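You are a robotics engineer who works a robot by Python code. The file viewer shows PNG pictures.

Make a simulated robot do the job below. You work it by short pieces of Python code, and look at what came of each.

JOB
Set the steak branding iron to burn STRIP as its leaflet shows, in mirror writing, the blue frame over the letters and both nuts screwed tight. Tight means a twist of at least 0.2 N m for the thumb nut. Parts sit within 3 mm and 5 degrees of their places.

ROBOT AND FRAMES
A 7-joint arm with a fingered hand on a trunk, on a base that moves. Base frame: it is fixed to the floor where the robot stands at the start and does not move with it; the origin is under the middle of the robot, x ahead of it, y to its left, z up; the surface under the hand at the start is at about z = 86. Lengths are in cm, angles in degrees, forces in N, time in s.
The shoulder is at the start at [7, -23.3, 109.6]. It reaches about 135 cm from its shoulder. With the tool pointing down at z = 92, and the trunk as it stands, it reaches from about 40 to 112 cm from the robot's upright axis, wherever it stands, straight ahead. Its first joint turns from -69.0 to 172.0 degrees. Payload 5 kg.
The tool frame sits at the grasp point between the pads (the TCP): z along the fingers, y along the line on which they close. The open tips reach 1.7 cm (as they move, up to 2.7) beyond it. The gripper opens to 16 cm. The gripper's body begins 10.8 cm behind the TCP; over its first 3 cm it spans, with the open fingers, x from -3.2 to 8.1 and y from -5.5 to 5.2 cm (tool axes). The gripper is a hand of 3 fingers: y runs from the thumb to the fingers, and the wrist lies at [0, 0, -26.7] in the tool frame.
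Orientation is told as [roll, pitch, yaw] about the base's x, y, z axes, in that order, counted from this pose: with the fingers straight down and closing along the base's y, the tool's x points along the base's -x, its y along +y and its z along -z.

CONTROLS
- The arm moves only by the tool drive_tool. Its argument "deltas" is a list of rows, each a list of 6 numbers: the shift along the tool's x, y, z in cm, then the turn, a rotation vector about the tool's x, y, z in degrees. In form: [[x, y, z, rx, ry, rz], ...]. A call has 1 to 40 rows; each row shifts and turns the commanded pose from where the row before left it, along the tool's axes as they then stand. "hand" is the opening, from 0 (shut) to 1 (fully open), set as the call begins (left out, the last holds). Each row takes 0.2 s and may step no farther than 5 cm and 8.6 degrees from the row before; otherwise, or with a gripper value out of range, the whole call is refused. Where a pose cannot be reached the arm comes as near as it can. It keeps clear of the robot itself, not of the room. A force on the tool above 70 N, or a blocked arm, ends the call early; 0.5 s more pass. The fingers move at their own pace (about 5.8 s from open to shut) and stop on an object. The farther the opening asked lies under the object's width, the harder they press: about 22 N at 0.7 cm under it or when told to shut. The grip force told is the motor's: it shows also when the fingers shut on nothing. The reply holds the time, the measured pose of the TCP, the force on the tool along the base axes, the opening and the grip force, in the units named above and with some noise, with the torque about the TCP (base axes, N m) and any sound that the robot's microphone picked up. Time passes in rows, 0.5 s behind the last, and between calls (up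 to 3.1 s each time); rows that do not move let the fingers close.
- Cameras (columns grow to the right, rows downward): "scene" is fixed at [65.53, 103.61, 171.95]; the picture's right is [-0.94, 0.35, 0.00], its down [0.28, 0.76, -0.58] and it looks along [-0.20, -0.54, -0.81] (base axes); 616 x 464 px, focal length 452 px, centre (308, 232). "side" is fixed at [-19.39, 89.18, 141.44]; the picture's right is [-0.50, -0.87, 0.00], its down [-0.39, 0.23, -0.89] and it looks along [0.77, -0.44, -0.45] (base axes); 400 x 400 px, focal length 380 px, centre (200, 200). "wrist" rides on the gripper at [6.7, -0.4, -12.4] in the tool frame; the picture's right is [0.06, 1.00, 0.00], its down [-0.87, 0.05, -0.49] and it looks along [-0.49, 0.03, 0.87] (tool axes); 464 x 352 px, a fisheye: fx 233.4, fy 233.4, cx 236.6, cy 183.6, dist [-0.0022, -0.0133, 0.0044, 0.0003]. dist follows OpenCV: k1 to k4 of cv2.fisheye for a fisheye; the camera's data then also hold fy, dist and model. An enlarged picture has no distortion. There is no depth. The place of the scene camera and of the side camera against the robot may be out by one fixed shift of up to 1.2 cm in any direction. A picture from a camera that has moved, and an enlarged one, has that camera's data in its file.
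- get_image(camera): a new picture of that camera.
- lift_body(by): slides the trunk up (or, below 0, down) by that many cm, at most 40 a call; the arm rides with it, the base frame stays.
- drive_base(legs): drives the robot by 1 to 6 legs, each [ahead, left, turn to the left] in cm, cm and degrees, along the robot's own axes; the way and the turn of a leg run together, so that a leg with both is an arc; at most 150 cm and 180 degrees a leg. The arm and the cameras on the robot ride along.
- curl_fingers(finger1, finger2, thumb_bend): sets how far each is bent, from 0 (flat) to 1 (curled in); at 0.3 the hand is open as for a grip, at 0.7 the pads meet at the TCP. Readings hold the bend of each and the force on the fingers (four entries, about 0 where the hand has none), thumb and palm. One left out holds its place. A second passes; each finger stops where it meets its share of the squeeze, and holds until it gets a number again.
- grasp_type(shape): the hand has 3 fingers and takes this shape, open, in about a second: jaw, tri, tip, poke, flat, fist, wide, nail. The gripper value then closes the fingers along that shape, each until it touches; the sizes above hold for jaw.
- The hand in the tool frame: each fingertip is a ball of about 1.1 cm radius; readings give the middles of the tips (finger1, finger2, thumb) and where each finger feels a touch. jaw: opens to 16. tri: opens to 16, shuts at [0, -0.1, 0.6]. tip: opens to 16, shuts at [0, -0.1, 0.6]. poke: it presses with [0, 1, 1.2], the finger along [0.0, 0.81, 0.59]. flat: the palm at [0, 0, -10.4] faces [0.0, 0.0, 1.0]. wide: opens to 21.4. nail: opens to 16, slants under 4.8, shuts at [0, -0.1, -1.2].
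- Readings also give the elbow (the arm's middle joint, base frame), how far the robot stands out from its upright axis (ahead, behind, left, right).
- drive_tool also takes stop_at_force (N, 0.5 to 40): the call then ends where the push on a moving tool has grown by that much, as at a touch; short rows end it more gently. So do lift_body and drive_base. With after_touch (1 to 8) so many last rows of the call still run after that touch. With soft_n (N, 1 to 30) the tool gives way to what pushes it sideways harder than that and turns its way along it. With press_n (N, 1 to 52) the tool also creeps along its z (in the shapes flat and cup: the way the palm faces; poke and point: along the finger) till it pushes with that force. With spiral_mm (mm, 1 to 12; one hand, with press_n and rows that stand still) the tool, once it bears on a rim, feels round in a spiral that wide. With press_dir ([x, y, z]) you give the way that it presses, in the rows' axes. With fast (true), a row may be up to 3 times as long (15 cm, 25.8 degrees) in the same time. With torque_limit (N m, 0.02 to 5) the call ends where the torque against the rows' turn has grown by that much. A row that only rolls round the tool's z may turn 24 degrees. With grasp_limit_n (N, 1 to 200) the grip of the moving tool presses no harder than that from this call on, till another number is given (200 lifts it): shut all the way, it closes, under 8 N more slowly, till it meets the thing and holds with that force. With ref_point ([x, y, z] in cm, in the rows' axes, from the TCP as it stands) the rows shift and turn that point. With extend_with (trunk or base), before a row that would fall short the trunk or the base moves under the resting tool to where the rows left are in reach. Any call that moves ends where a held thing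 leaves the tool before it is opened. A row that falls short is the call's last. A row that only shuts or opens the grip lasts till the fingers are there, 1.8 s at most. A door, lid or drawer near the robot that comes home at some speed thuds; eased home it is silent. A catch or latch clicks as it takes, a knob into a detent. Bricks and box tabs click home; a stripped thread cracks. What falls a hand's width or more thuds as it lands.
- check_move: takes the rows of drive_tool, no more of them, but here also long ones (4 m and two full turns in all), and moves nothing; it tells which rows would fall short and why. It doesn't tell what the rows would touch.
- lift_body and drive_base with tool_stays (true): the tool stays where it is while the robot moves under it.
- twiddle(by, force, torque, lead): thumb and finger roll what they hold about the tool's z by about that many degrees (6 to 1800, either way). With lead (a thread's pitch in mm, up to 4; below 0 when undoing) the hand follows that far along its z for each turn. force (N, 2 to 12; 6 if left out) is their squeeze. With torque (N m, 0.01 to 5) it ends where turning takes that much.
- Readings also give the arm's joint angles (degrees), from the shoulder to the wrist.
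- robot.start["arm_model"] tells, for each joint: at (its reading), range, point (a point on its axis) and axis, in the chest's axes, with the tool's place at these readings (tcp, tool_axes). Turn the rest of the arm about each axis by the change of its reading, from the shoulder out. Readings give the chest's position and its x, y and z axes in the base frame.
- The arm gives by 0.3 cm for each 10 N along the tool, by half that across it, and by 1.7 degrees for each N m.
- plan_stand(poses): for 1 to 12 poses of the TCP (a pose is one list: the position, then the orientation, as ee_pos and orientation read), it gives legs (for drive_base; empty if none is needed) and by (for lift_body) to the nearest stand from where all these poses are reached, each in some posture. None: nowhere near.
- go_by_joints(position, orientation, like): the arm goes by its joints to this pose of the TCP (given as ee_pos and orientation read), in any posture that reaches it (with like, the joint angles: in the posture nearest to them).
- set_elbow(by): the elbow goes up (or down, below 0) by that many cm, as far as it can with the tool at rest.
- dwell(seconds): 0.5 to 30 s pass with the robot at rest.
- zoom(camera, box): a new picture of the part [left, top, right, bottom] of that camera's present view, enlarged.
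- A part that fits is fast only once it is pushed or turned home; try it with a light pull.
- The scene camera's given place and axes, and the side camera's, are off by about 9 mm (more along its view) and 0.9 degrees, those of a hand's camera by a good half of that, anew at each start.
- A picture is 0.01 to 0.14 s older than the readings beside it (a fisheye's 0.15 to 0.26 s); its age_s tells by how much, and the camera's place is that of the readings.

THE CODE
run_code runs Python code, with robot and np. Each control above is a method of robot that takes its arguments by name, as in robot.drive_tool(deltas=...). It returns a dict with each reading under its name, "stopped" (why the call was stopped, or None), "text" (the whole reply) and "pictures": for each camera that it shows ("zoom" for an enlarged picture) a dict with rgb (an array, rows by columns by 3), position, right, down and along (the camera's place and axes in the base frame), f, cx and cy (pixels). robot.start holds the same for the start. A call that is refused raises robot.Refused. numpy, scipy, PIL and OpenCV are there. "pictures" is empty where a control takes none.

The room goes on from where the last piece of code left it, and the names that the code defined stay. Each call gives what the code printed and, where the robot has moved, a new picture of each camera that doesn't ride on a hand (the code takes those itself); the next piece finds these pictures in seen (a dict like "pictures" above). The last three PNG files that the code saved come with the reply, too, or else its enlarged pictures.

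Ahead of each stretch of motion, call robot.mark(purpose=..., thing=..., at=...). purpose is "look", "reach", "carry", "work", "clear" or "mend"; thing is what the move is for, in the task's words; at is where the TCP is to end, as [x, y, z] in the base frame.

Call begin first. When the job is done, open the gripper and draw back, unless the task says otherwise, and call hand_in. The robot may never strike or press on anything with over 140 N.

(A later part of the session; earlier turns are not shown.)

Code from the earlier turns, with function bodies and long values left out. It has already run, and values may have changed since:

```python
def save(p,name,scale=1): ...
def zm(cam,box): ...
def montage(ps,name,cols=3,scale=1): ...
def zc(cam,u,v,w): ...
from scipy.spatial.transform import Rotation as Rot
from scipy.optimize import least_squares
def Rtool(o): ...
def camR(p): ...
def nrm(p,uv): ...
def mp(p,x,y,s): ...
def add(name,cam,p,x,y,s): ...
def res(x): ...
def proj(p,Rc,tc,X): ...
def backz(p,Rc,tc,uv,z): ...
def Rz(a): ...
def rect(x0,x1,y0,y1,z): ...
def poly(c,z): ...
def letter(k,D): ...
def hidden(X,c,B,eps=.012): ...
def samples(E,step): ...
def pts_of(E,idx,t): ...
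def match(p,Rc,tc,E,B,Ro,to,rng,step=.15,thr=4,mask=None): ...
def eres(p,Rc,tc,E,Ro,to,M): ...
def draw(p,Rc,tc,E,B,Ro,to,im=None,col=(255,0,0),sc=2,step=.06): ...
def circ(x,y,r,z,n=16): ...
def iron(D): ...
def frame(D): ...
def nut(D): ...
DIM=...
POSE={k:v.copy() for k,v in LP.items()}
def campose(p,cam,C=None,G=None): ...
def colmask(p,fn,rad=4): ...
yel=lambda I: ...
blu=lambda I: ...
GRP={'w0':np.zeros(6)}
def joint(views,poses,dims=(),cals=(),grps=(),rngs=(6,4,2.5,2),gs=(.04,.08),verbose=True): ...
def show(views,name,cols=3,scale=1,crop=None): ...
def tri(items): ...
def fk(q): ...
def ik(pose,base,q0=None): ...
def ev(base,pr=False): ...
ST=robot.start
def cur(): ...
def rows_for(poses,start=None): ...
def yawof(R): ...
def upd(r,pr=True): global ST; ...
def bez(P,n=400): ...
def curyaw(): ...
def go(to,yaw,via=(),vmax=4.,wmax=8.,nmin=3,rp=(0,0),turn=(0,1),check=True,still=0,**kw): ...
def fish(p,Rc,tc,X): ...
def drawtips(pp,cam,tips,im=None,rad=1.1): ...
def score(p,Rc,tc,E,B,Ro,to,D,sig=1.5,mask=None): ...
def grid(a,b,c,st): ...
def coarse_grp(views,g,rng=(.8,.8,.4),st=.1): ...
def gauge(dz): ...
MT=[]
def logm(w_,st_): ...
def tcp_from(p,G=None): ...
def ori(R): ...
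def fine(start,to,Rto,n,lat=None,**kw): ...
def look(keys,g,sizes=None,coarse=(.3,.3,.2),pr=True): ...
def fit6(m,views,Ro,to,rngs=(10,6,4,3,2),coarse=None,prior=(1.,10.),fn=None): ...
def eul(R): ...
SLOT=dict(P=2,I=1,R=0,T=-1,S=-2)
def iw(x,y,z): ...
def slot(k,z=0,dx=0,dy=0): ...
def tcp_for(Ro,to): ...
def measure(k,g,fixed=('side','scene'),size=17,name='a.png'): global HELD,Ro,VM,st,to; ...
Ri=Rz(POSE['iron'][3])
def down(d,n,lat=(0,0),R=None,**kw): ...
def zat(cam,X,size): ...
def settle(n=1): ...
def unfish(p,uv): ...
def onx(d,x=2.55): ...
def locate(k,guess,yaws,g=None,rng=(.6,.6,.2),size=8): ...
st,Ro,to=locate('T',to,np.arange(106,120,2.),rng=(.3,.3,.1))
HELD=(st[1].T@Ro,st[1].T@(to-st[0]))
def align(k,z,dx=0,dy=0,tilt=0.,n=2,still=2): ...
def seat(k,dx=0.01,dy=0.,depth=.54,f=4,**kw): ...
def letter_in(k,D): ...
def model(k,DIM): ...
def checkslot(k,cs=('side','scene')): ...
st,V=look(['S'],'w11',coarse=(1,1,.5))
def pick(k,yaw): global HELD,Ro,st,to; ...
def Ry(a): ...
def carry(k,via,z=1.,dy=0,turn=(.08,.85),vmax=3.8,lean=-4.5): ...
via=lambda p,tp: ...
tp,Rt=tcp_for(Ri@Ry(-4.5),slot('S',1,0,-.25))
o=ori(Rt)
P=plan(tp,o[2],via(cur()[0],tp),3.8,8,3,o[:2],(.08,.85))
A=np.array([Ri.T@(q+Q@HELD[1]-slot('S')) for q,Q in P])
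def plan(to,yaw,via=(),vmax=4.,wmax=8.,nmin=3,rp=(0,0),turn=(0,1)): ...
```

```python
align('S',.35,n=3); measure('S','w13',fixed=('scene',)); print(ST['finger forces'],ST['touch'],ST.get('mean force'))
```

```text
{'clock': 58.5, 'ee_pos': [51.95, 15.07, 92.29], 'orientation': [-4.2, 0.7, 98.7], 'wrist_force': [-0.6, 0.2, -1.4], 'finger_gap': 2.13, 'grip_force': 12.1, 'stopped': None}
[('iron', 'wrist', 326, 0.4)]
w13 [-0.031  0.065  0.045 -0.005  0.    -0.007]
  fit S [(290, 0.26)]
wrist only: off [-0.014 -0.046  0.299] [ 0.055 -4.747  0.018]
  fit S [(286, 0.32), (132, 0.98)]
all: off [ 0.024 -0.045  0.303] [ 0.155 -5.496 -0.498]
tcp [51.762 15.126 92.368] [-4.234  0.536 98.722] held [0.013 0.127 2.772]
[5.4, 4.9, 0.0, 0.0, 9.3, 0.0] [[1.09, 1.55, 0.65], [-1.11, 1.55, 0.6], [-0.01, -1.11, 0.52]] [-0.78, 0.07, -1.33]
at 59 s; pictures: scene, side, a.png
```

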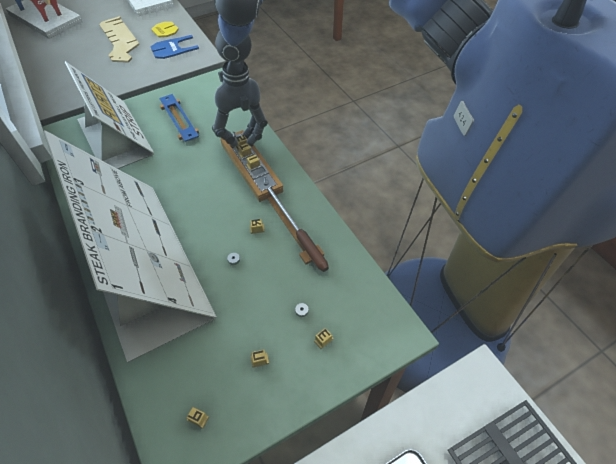

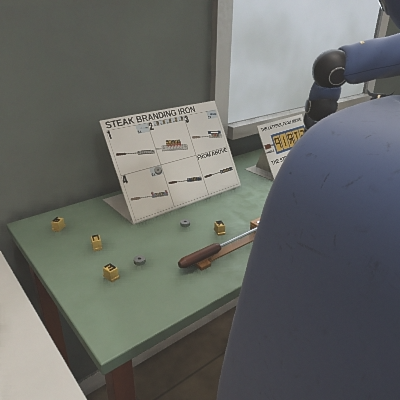

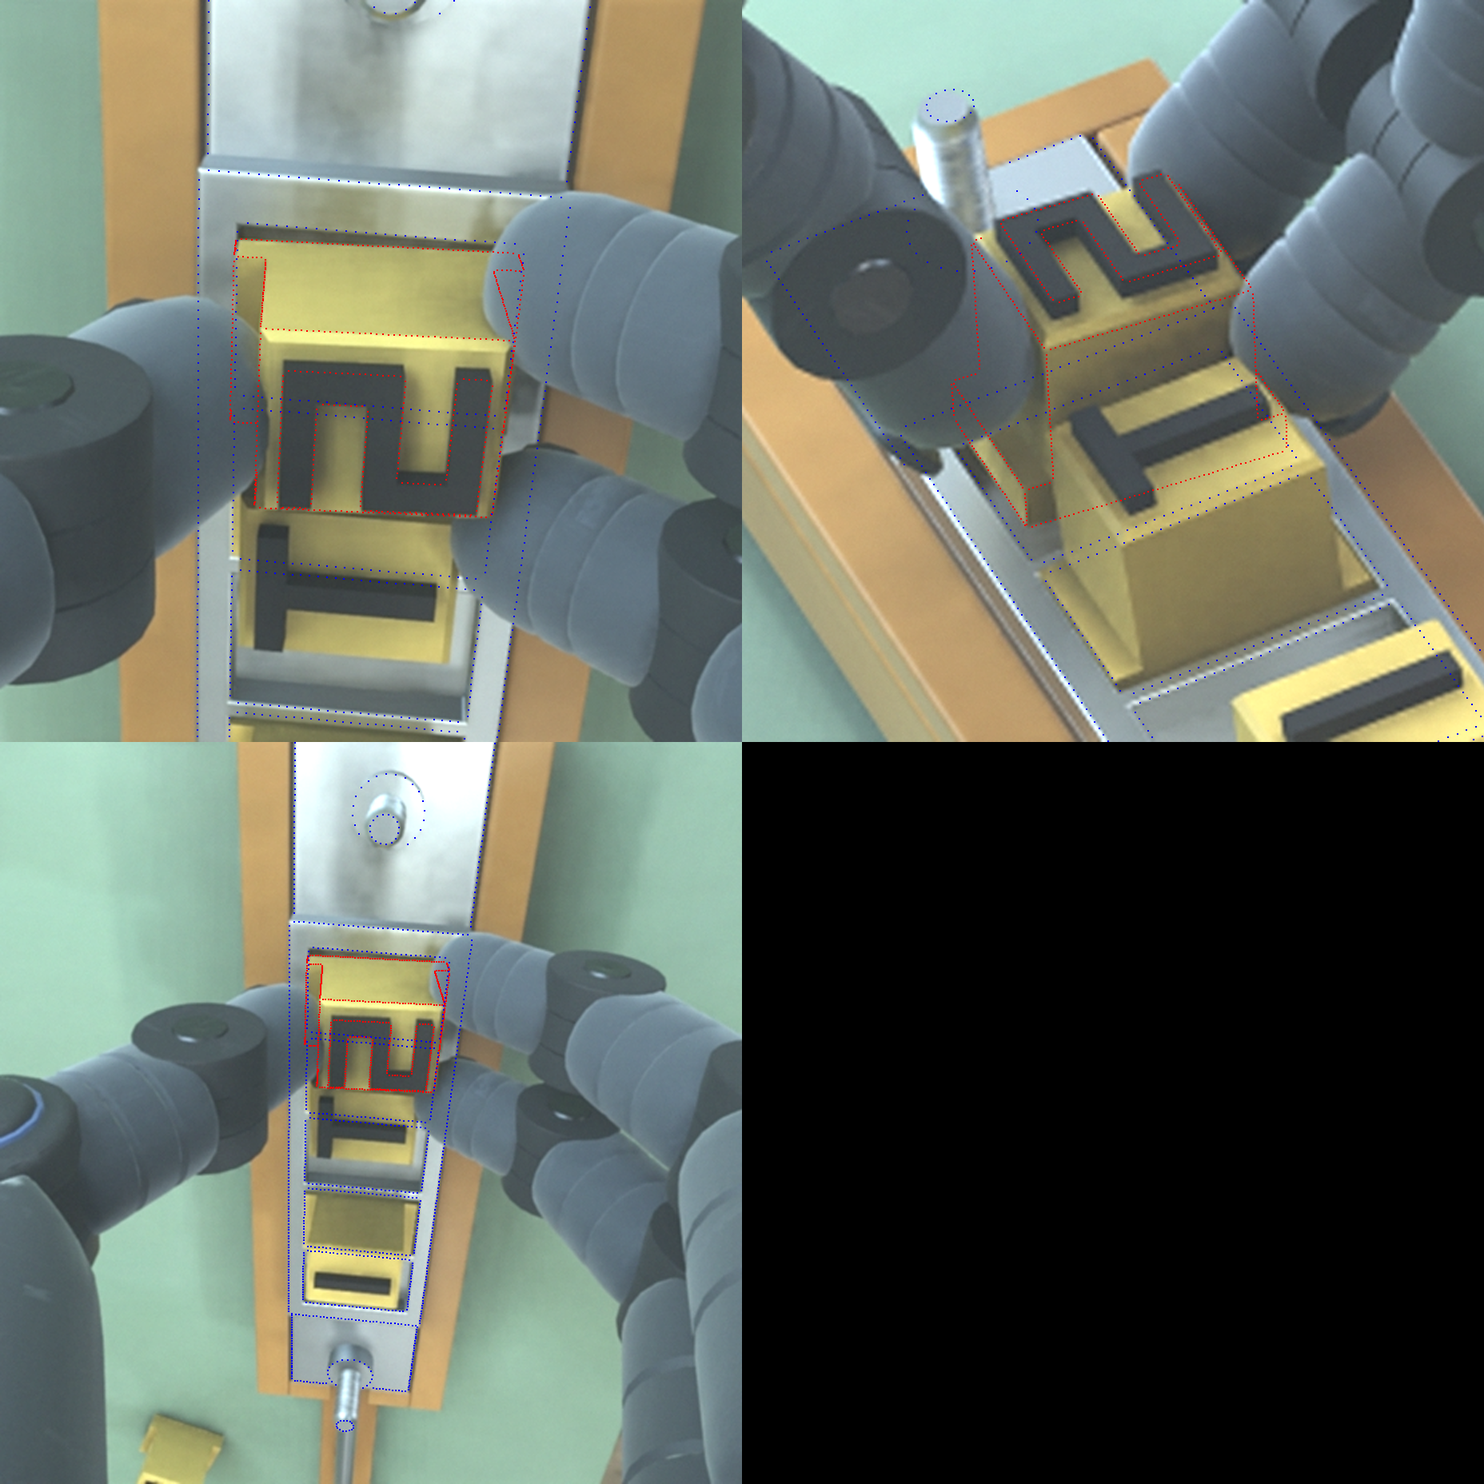

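```python
measure('S','w13',fixed=()); MT.pop()
def seat(k,dx=0.01,dy=0.,depth=.46,f=5,**kw):
    off=Ri.T@(to-slot(k)); R=st[1]; z0=ST['ee_pos'][2]
    v0=R.T@Ri@np.array([dx-off[0],dy-off[1],-.04]); v=R.T@np.array([0,0,-(off[2]+depth-.04)/4])
    r=upd(robot.drive_tool(deltas=[[*v0,0,0,0]]+[[*v,0,0,0]]*4,stop_at_force=f,**kw)); print(r['fingertips'],r['finger forces'],r['touch'],'foot now',off[2]-(z0-r['ee_pos'][2]))
    montage([zat(c,slot(k,.5),9) for c in('scene','wrist')],'a.png',2,1.4)
seat('S',0.)
```

```text
[('iron', 'wrist', 324, 0.39)]
w13 [-0.032  0.066  0.044 -0.004  0.    -0.006]
  fit S [(290, 0.25)]
wrist only: off [-0.022 -0.046  0.307] [ 0.087 -4.629  0.156]
tcp [51.77  15.127 92.365] [-4.232  0.546 98.721] held [0.014 0.181 2.762]
{'clock': 59.9, 'ee_pos': [51.87, 15.22, 91.71], 'orientation': [-4.2, 0.7, 98.7], 'wrist_force': [-1.6, -1.0, 1.2], 'finger_gap': 2.13, 'grip_force': 12.3, 'stopped': None}
[[1.44, 2.2, 0.65], [-1.53, 2.1, 0.59], [0.02, -2.08, 0.49]] [5.8, 5.3, 0.0, 0.1, 10.2, 0.0] [[1.11, 1.46, 0.56], [-1.25, 1.43, 0.7], [-0.03, -1.11, 0.51]] foot now -0.2729001576261254
at 60 s; pictures: scene, side, a.png
```

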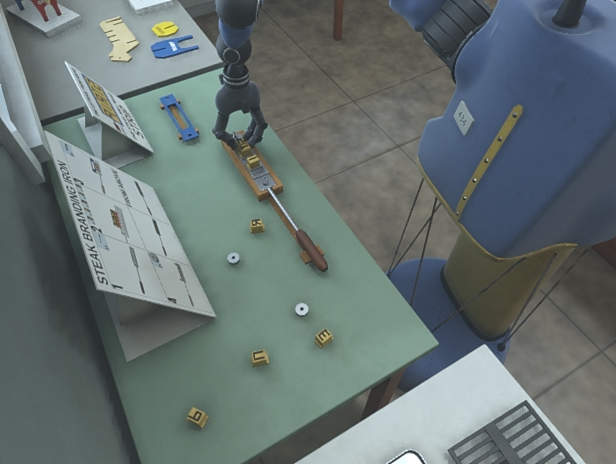

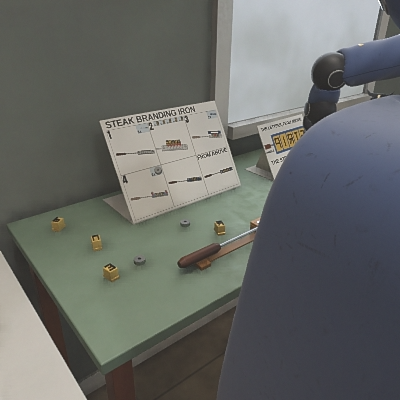

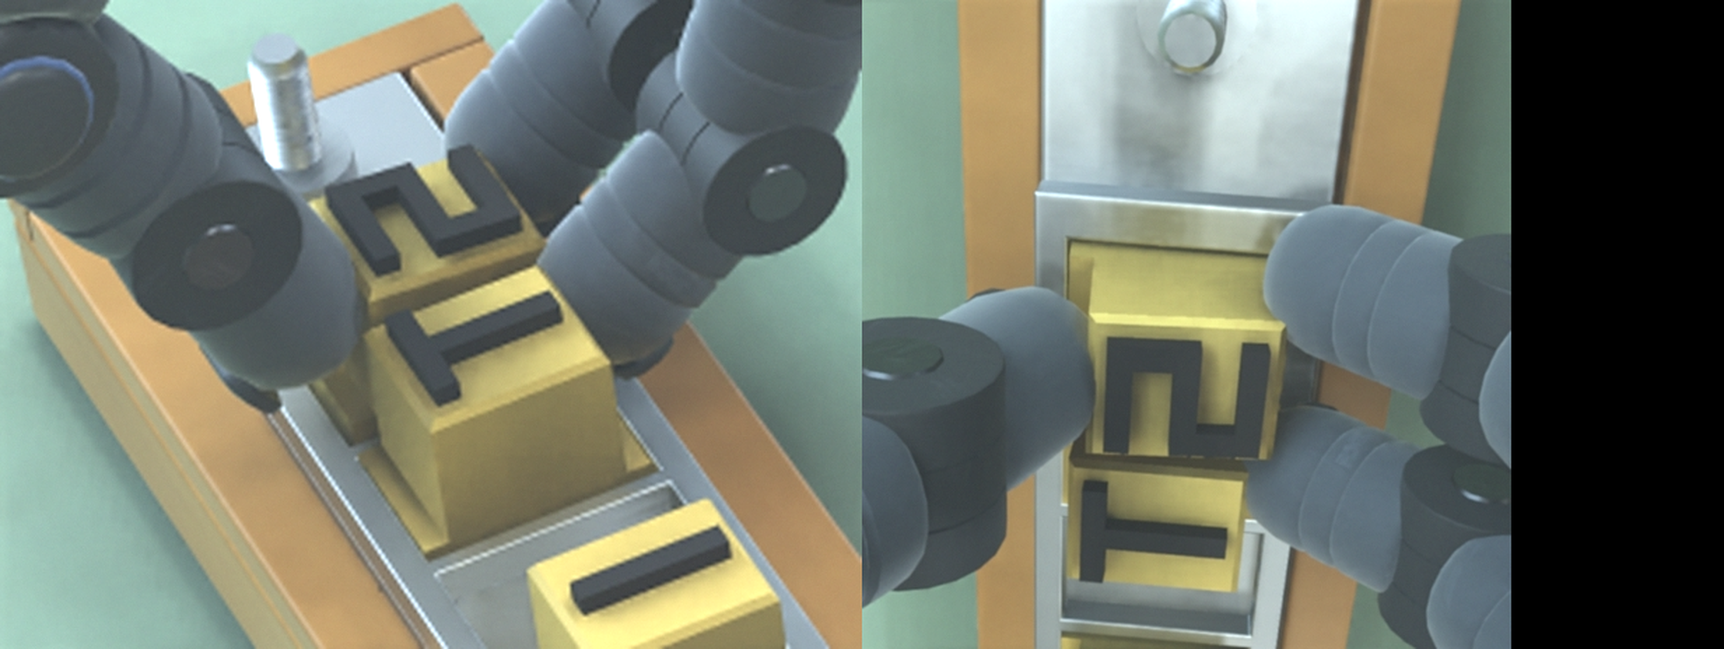

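```python
def release(thing,hand=.28):
    robot.mark(purpose='clear',thing=thing,at=(cur()[0]+[0,0,4]).tolist())
    upd(robot.drive_tool(deltas=[[0]*6],hand=hand))
release('letter S')
pR=POSE['R']; robot.mark(purpose='reach',thing='letter R',at=[pR[0],pR[1],88.8])
p=cur()[0]; h=pR[:3]+[0,0,7]
r=go(h,pR[3]+90,via=[p+[-.3,0,6],p+[0,1,8],h+[0,-2,5],h+[0,0,3]],vmax=3,turn=(.12,.9),still=3)
st,V=look(['R'],'w14',coarse=(.6,.6,.4)); print('R in tool',st[1].T@(pR[:3]-st[0])); show(V,'a.png',1,.6)
montage([zat('scene',slot('T',.5),10)],'b.png',1,1.5)
```

```text
{'clock': 61.1, 'ee_pos': [51.87, 15.12, 91.54], 'orientation': [-4.3, 0.6, 98.7], 'wrist_force': [-0.1, -0.3, -0.3], 'finger_gap': 4.39, 'grip_force': 0.0, 'stopped': None}
{'clock': 64.8, 'ee_pos': [55.46, 40.41, 93.04], 'orientation': [-0.1, 0.2, 79.0], 'wrist_force': [-0.9, -1.7, -0.1], 'finger_gap': 4.43, 'grip_force': 0.0, 'stopped': None}
[('R', 'wrist', 172, 0.24)]
w14 [ 0.078  0.044 -0.009 -0.002 -0.008 -0.001]
tcp by sight [55.3   40.47  93.129] [ 0.078  0.081 78.941] mount [  6.699  -0.215 -12.536]
R in tool [ 0.016 -0.179  7.067]
at 65 s; pictures: scene, side, a.png, b.png
```

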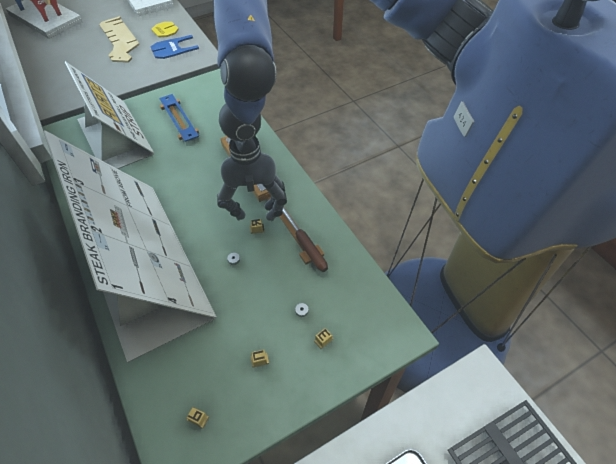

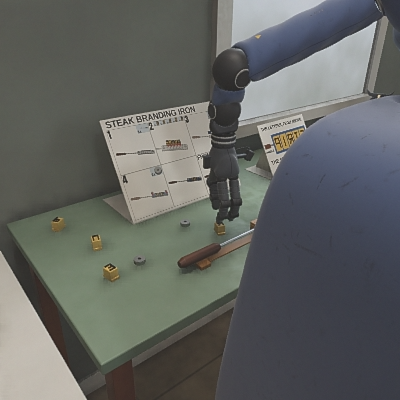

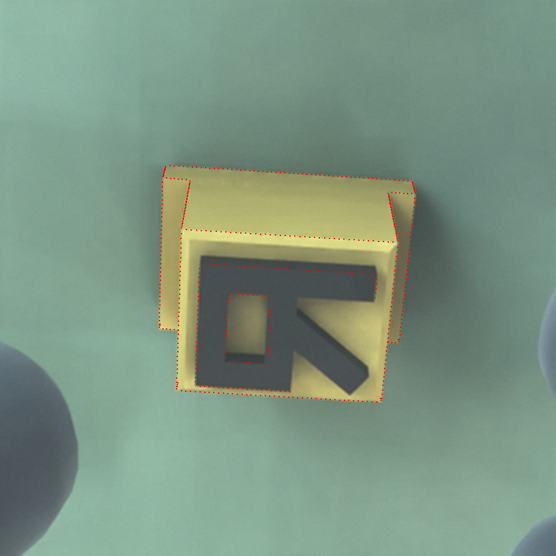

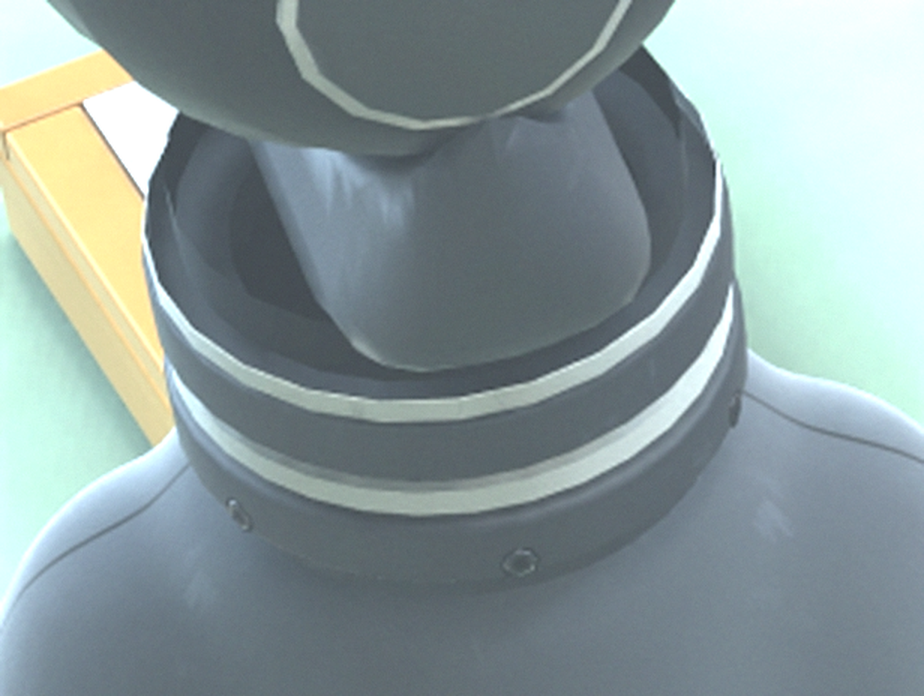

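```python
pick('R',pR[3]+90)
if min(ST['finger forces'][:2])>2 and abs(HELD[1][0]-.1)<.2:
    carry('R',lambda p,tp:[p+[0,0,7],p+[0,-2,10],tp+[1,3,3],tp+[0,0,2]],z=3.1,vmax=3,turn=(.15,.9),lean=-5)
    measure('R','w15',fixed=('scene',))
```

```text
{'clock': 66.5, 'ee_pos': [55.64, 40.49, 88.88], 'orientation': [-0.1, 0.1, 79.0], 'wrist_force': [-0.4, -0.2, 0.5], 'finger_gap': 4.43, 'grip_force': 0.0, 'stopped': None}
{'clock': 68.1, 'ee_pos': [55.62, 40.5, 88.87], 'orientation': [0.0, 0.1, 79.0], 'wrist_force': [-0.1, -0.2, 0.5], 'finger_gap': 2.07, 'grip_force': 12.3, 'stopped': None}
[[1.52, 2.08, 0.64], [-1.47, 1.9, 0.59], [-0.05, -2.15, 0.41]] [5.8, 5.0, 0.1, 0.0, 9.6, 0.1] [[1.3, 1.37, 0.56], [-0.78, 1.43, 0.63], [0.01, -1.19, 0.54]]
  fit R [(199, 0.25)]
R [55.523 40.432 85.612] [-3.36  -0.089 -9.758] in tool [ 0.011 -0.001  3.124] tool [ 0.023  0.004 78.843]
[50.779 19.848 95.499] [-4.813 -3.462 98.118]
[[2.269 5.069 5.317]
 [1.431 3.133 5.084]
 [0.755 1.613 4.708]
 [0.265 0.55  4.175]
 [0.031 0.062 3.523]
 [0.    0.    3.1  ]]
{'clock': 71.6, 'ee_pos': [50.79, 19.9, 95.19], 'orientation': [-4.8, -3.7, 97.8], 'wrist_force': [0.5, -0.1, -1.0], 'finger_gap': 2.05, 'grip_force': 11.6, 'stopped': None}
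[[1.52, 2.08, 0.64], [-1.47, 1.9, 0.59], [-0.05, -2.15, 0.41]] [[1.3, 1.21, 0.66], [-0.85, 1.46, 0.56], [0.08, -1.22, 0.49]] [6.0, 5.1, 0.0, 0.1, 9.7, 0.1] [135.4, 59.2, -129.5, 134.7, -70.3, 13.2, -26.7]
[('iron', 'wrist', 287, 0.26)]
w15 [-0.141  0.098  0.062  0.015  0.013 -0.003]
  fit R [(254, 0.3)]
wrist only: off [-0.15   0.048  2.864] [-0.968 -5.48   0.806]
  fit R [(256, 0.28), (72, 0.69)]
all: off [-0.146  0.056  2.848] [-0.977 -5.541  0.79 ]
tcp [50.652 19.928 95.287] [-4.766 -3.528 97.636] held [0.059 0.032 3.158]
at 72 s; pictures: scene, side, d.png, a.png
```

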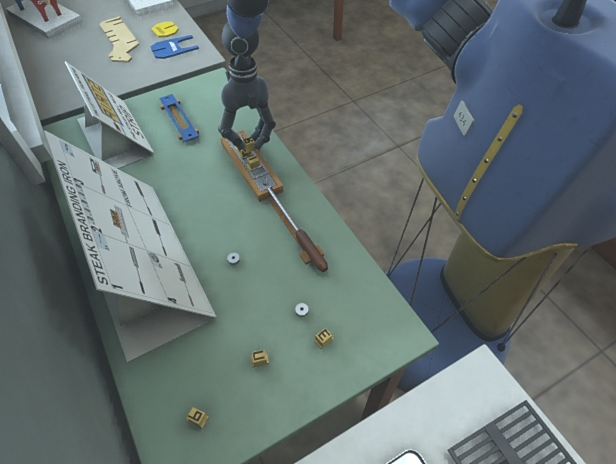

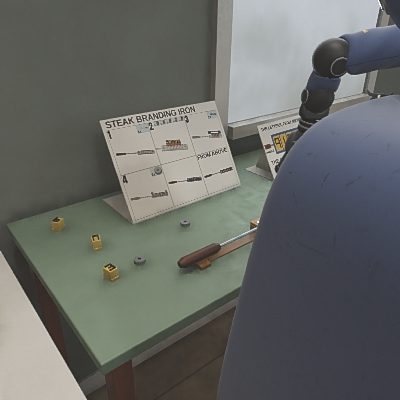

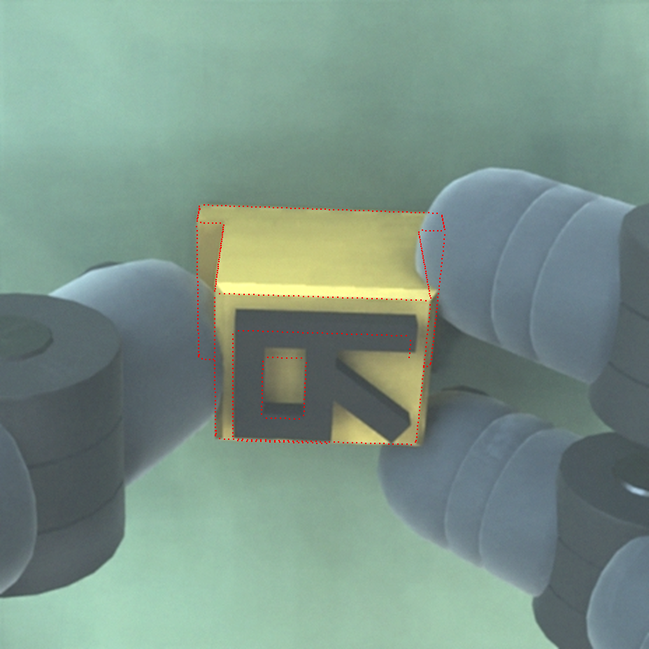

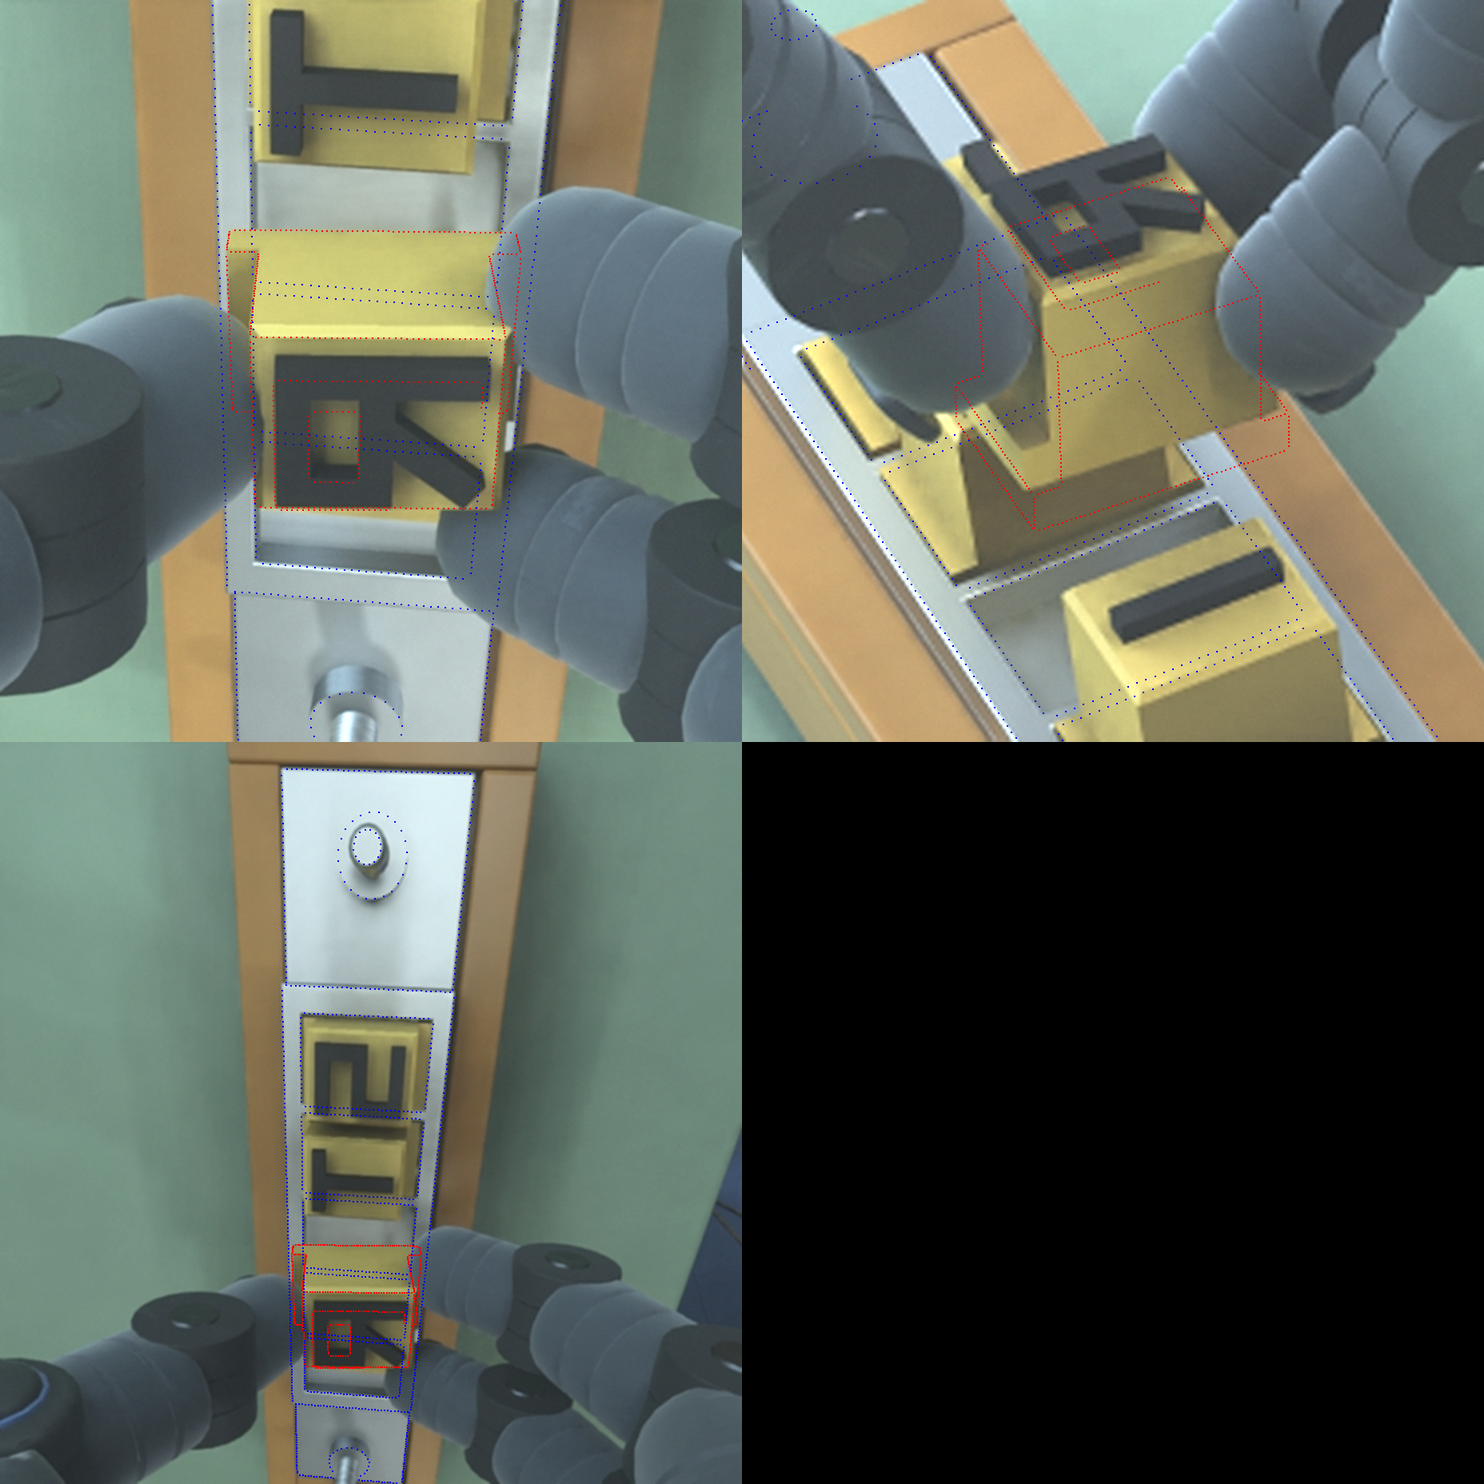

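```python
import io,contextlib
def inl(m,views,Ro,to):
    E,B=model(m,DIM); n=0
    for p,Rc,tc in views:
        M=match(p,Rc,tc,E,B,Ro,to,1.5,step=.08,thr=2.); n+=np.exp(-eres(p,Rc,tc,E,Ro,to,M)**2/1.).sum()
    return n
def multifit(m,views,starts,**kw):
    out=[]
    for Ro,to in starts:
        with contextlib.redirect_stdout(io.StringIO()): a=fit6(m,views,Ro,to,**kw)
        out.append((inl(m,views,*a),a))
    out.sort(key=lambda z:-z[0]); print('  scores',[round(o[0]) for o in out]); return out[0][1]
RH0=Rtool([0,0,90]).T
def measure(k,g,fixed=('scene',),name='a.png',log=True):
    global HELD,st,Ro,to,VM
    w_=robot.get_image(camera='wrist')['pictures']['wrist']; GRP[g]=np.zeros(6)
    if log: logm(w_,ST)
    pi=zat('wrist',iw(0,-2,0),17); VM=V=[('iron','iron','wrist',pi,g)]
    coarse_grp(V,g,(.3,.3,.3)); joint(V,[],[],[],[g],rngs=(4,3,2,1.5),gs=(.15,.08))
    st=tcp_from(w_,GRP[g]); Ro,to=st[1]@HELD[0],st[0]+st[1]@HELD[1]
    pw=zat('wrist',to+[0,0,1.2],8); vs=[(pw,*campose(pw,'wrist',G=GRP[g]))]
    Ro,to=multifit(k,vs,[(Ro,to)]+[(st[1]@RH0,st[0]+st[1]@[x,.05,z]) for x in(-.1,.1,.3) for z in(2.55,2.85)])
    print('off',Ri.T@(to-slot(k)),eul(Ri.T@Ro))
    for c in fixed: pp=zat(c,to+[0,0,1],9); vs.append((pp,*campose(pp,c)))
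    HELD=(st[1].T@Ro,st[1].T@(to-st[0])); print('tcp',st[0],ori(st[1]),'held',HELD[1])
    ims=[]
    for v in vs:
        im=draw(*v,*model(k,DIM),Ro,to); ims.append(draw(*v,*model('iron',DIM),Ri,POSE['iron'][:3],im,(0,0,255),step=.12)[:,-1080:][:,:928])
    montage(ims,name,2,.8)
measure('R','w15',log=False)
```

```text
[('iron', 'wrist', 287, 0.26)]
w15 [-0.142  0.099  0.064  0.014  0.013 -0.002]
  scores [236, 235, 213, 213, 202, 168, 136]
off [-0.204 -0.1    3.267] [ 2.911 -5.679  0.609]
tcp [50.651 19.928 95.288] [-4.766 -3.527 97.637] held [0.192 0.049 2.728]
at 72 s; pictures: a.png
```

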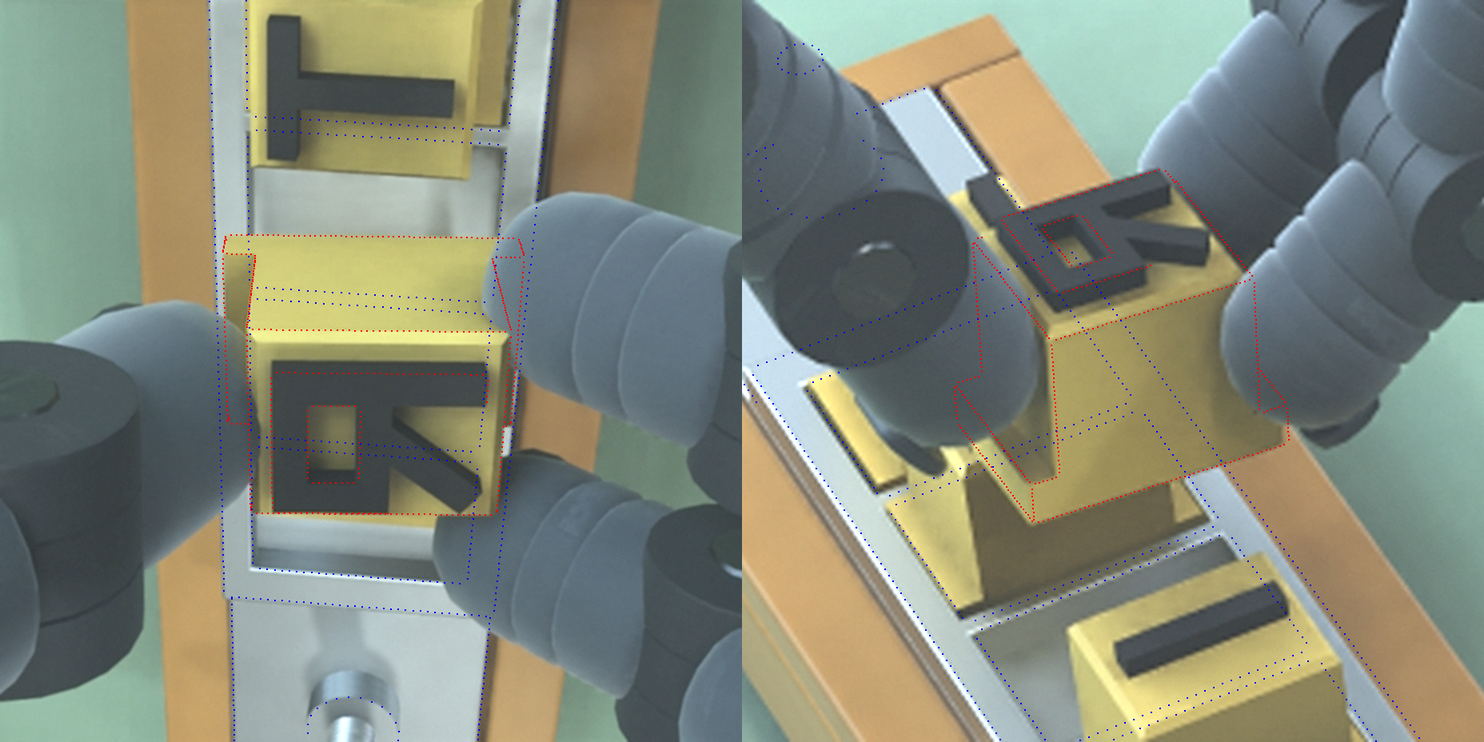

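```python
def lower(k,z,lean,n=6,lat=.4,dx=0,dy=0,still=2,**kw):
    tp,Rt=tcp_for(Ri@Ry(lean),slot(k,z,dx,dy)); R1=Ri@Ry(lean); t1=slot(k,z,dx,dy)
    w_=np.sin(np.pi*(np.arange(n)+.5)/n)**2+.15; u=np.cumsum(w_)/w_.sum(); rv=Rot.from_matrix(Ro.T@R1).as_rotvec(); P=[]
    for i,a in enumerate(u):
        b=min(1,(i+1)/n/lat); P.append(tcp_for(Ro@Rot.from_rotvec(rv*b).as_matrix(),to+(t1-to)*[b,b,a]))
    return upd(robot.drive_tool(deltas=rows_for(P,st)+[[0]*6]*still,**kw))
lower('R',.45,-5.5,n=7,lat=.28,stop_at_force=5); measure('R','w16'); print(ST['finger forces'],ST['touch'],ST.get('mean force'))
```

```text
{'clock': 73.7, 'ee_pos': [50.84, 20.14, 92.44], 'orientation': [-4.9, -1.1, 97.0], 'wrist_force': [-2.2, -0.3, 1.7], 'finger_gap': 2.05, 'grip_force': 11.7, 'stopped': None}
[('iron', 'wrist', 318, 0.27)]
w16 [-0.131  0.106  0.049  0.004  0.008 -0.014]
  scores [175, 175, 167, 167, 155, 148, 98]
off [ 0.03   0.433 -0.097] [-1.494 -6.587 -0.496]
tcp [50.718 20.25  92.559] [-4.809 -1.193 97.028] held [-0.139 -0.001  3.38 ]
[6.2, 8.0, 0.1, 0.0, 9.3, 0.0] [[1.35, 1.33, 0.57], [-1.11, 1.3, 0.8], [0.05, -1.23, 0.52]] [-2.35, -0.33, 1.26]
at 74 s; pictures: scene, side, a.png
```

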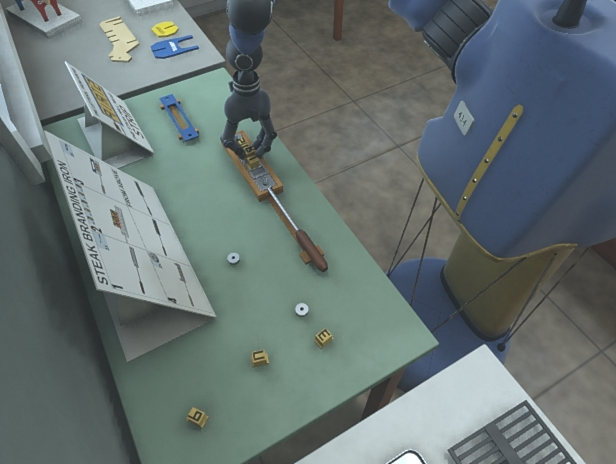

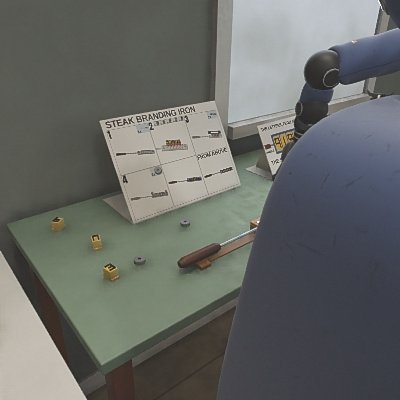

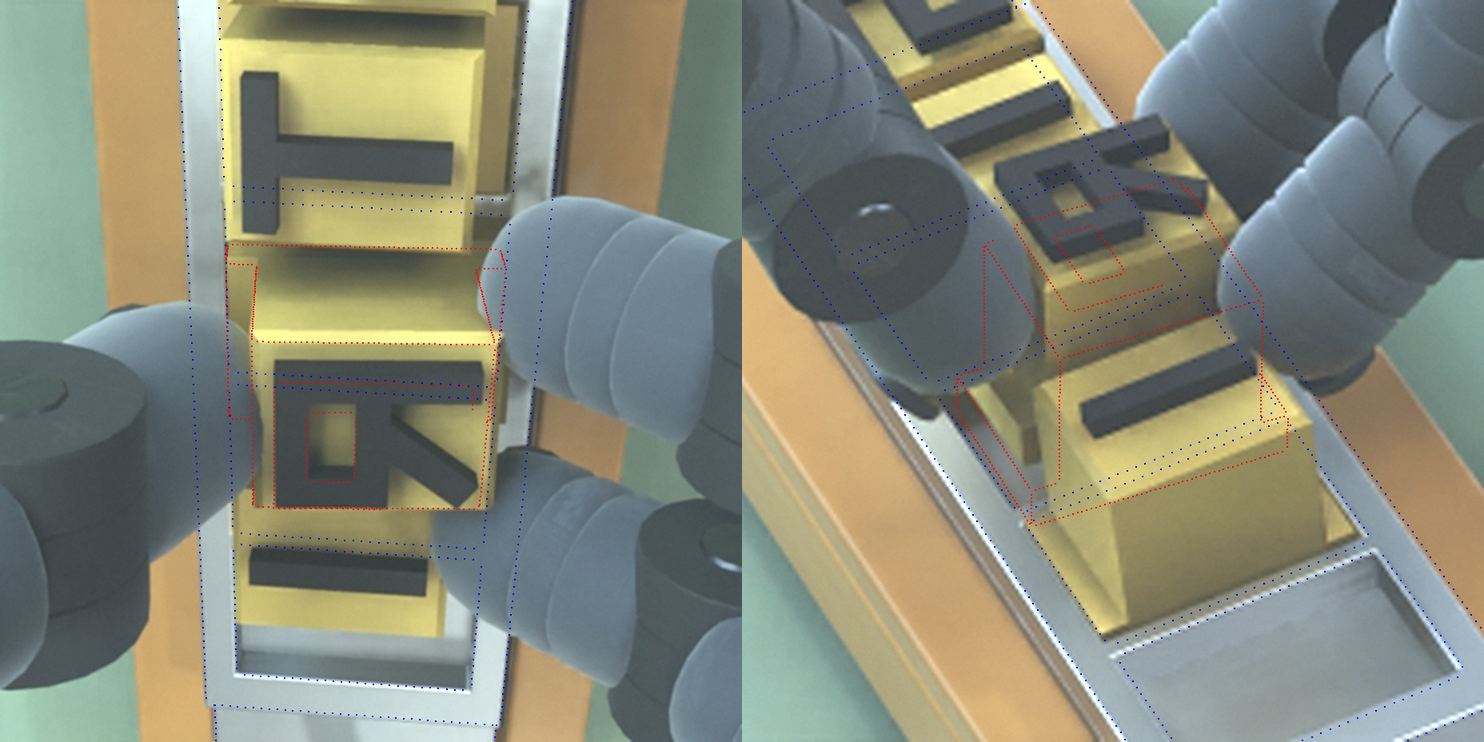

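```python
def refine(k,g,H0,neigh=(),name='a.png'):
    global HELD,st,Ro,to
    w_=robot.get_image(camera='wrist')['pictures']['wrist']; GRP[g]=np.zeros(6)
    pi=zat('wrist',iw(0,-2,0),17); V=[('iron','iron','wrist',pi,g)]
    coarse_grp(V,g,(.3,.3,.3)); joint(V,[],[],[],[g],rngs=(4,3,2,1.5),gs=(.15,.08))
    st=tcp_from(w_,GRP[g]); Ro,to=st[1]@H0[0],st[0]+st[1]@H0[1]
    pw=zat('wrist',to+[0,0,1.2],8); pp=zat('scene',to+[0,0,1],8); vs=[(pw,*campose(pw,'wrist',G=GRP[g])),(pp,*campose(pp,'scene'))]
    E,B=model(k,DIM); pt=DIM['iron']['pitch']
    NB=np.array([((-1.38,SLOT[n]*pt-1.16,-1),(1.38,SLOT[n]*pt+1.16,2.3)) for n in neigh]+[((-1.15,SLOT[n]*pt-.9,-1),(1.15,SLOT[n]*pt+.9,2.6)) for n in neigh]+[((-2.2,-7,-1),(2.2,7,0.05))])
    FB=np.array([((t[0]-1.05,min(t[1]-1.1*np.sign(t[1]),9*np.sign(t[1])),-.3),(t[0]+1.05,max(t[1]-1.1*np.sign(t[1]),9*np.sign(t[1])),1.7)) for t in ST['fingertips']])
    x=np.zeros(6); c=np.array([0,0,2.15]); c0=to+Ro@c; R0_=Ro
    def ps_(x): R=Rot.from_rotvec(np.radians(x[3:])).as_matrix()@R0_; return R,c0+x[:3]-R@c
    for rng in(5,4,3,2):
        R,t=ps_(x); Ms=[]
        for p,Rc,tc in vs:
            mk=lambda uv,X:~hidden((X@R.T+t-POSE['iron'][:3])@Ri,Ri.T@(tc-POSE['iron'][:3]),NB)
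            Ms.append(match(p,Rc,tc,E,B,R,t,rng,step=.08,thr=2.,mask=mk))
        f=lambda x:np.concatenate([eres(p,Rc,tc,E,*ps_(x),M) for (p,Rc,tc),M in zip(vs,Ms)]+[x[:3]/.05,x[3:]/1.5])
        x=least_squares(f,x,loss='cauchy',f_scale=rng*.4).x
    Ro,to=ps_(x); HELD=(st[1].T@Ro,st[1].T@(to-st[0]))
    print('off',Ri.T@(to-slot(k)),eul(Ri.T@Ro),'held',HELD[1],[(len(M['idx']),round(float(np.median(abs(eres(*v,E,Ro,to,M)))),2)) for v,M in zip(vs,Ms)])
    montage([draw(*v,E,B,Ro,to)[:,-1080:][:,:928] for v in vs],name,2,.8)
R15=Rtool([-4.766,-3.527,97.637]); HR=(R15.T@Ri@Rot.from_euler('xyz',[2.911,-5.679,.609],degrees=True).as_matrix(),np.array([.192,.049,2.728]))
refine('R','w16',HR,'ITS')
```

```text
[('iron', 'wrist', 317, 0.27)]
w16 [-0.131  0.106  0.05   0.003  0.009 -0.014]
off [-0.068  0.088  0.551] [ 0.576 -6.265 -0.287] held [0.195 0.028 2.722] [(234, 0.45), (210, 0.73)]
at 74 s; pictures: a.png
```

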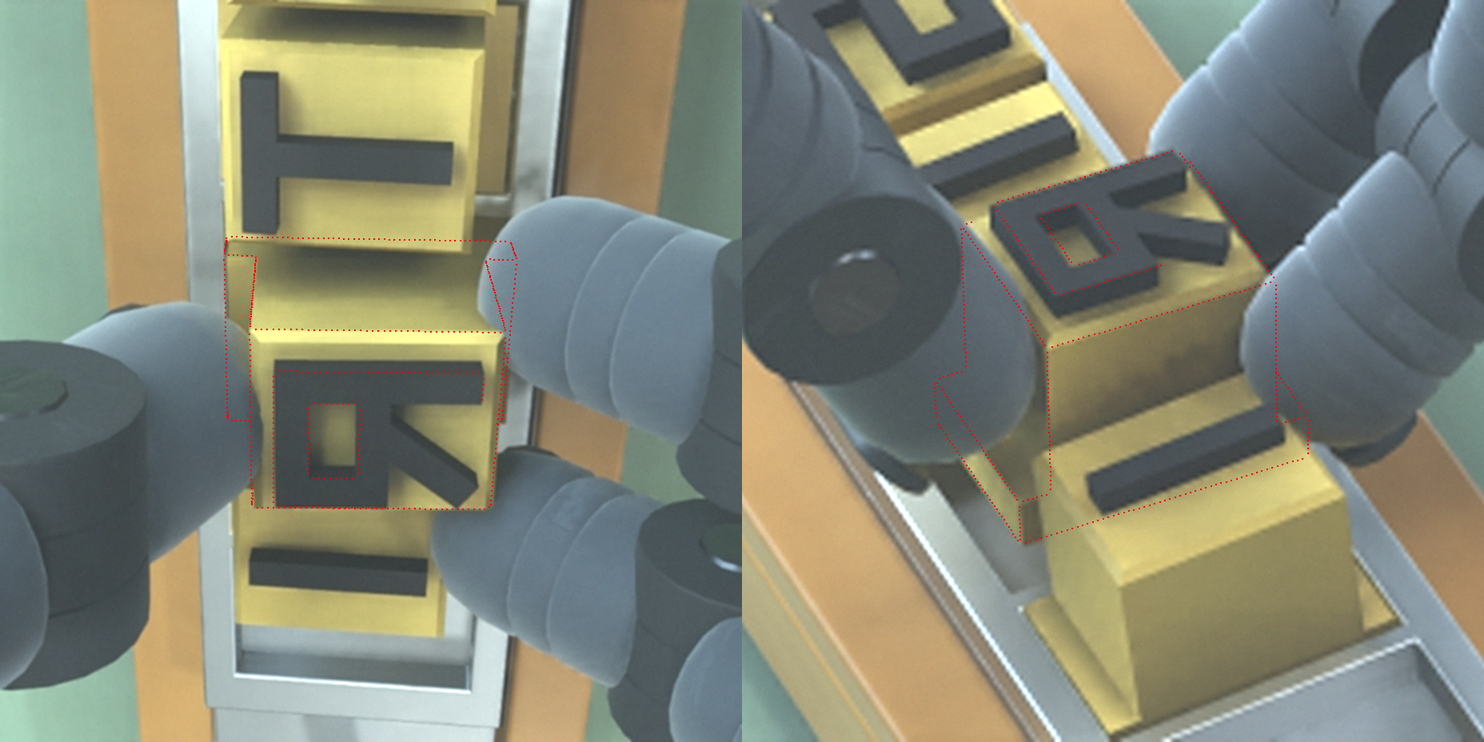

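```python
lower('R',.47,-10,n=3,lat=.9,dx=-.03); refine('R','w17',HELD,'ITS'); print(ST['finger forces'],ST['touch'],ST.get('mean force'))
```

```text
{'clock': 74.8, 'ee_pos': [50.7, 20.22, 92.34], 'orientation': [-8.7, -0.3, 97.2], 'wrist_force': [-1.7, 0.5, -2.1], 'finger_gap': 2.04, 'grip_force': 11.5, 'stopped': None}
[('iron', 'wrist', 314, 0.31)]
w17 [-0.184  0.044  0.135  0.007  0.014  0.007]
off [0.005 0.005 0.48 ] [-0.348 -9.79   0.722] held [ 0.201 -0.002  2.687] [(171, 0.38), (216, 0.25)]
[6.2, 6.0, 0.0, 0.0, 9.3, 0.1] [[1.26, 1.25, 0.51], [-0.99, 1.24, 0.61], [-0.01, -1.2, 0.52]] [-1.08, -0.49, -0.78]
at 75 s; pictures: scene, side, a.png
```

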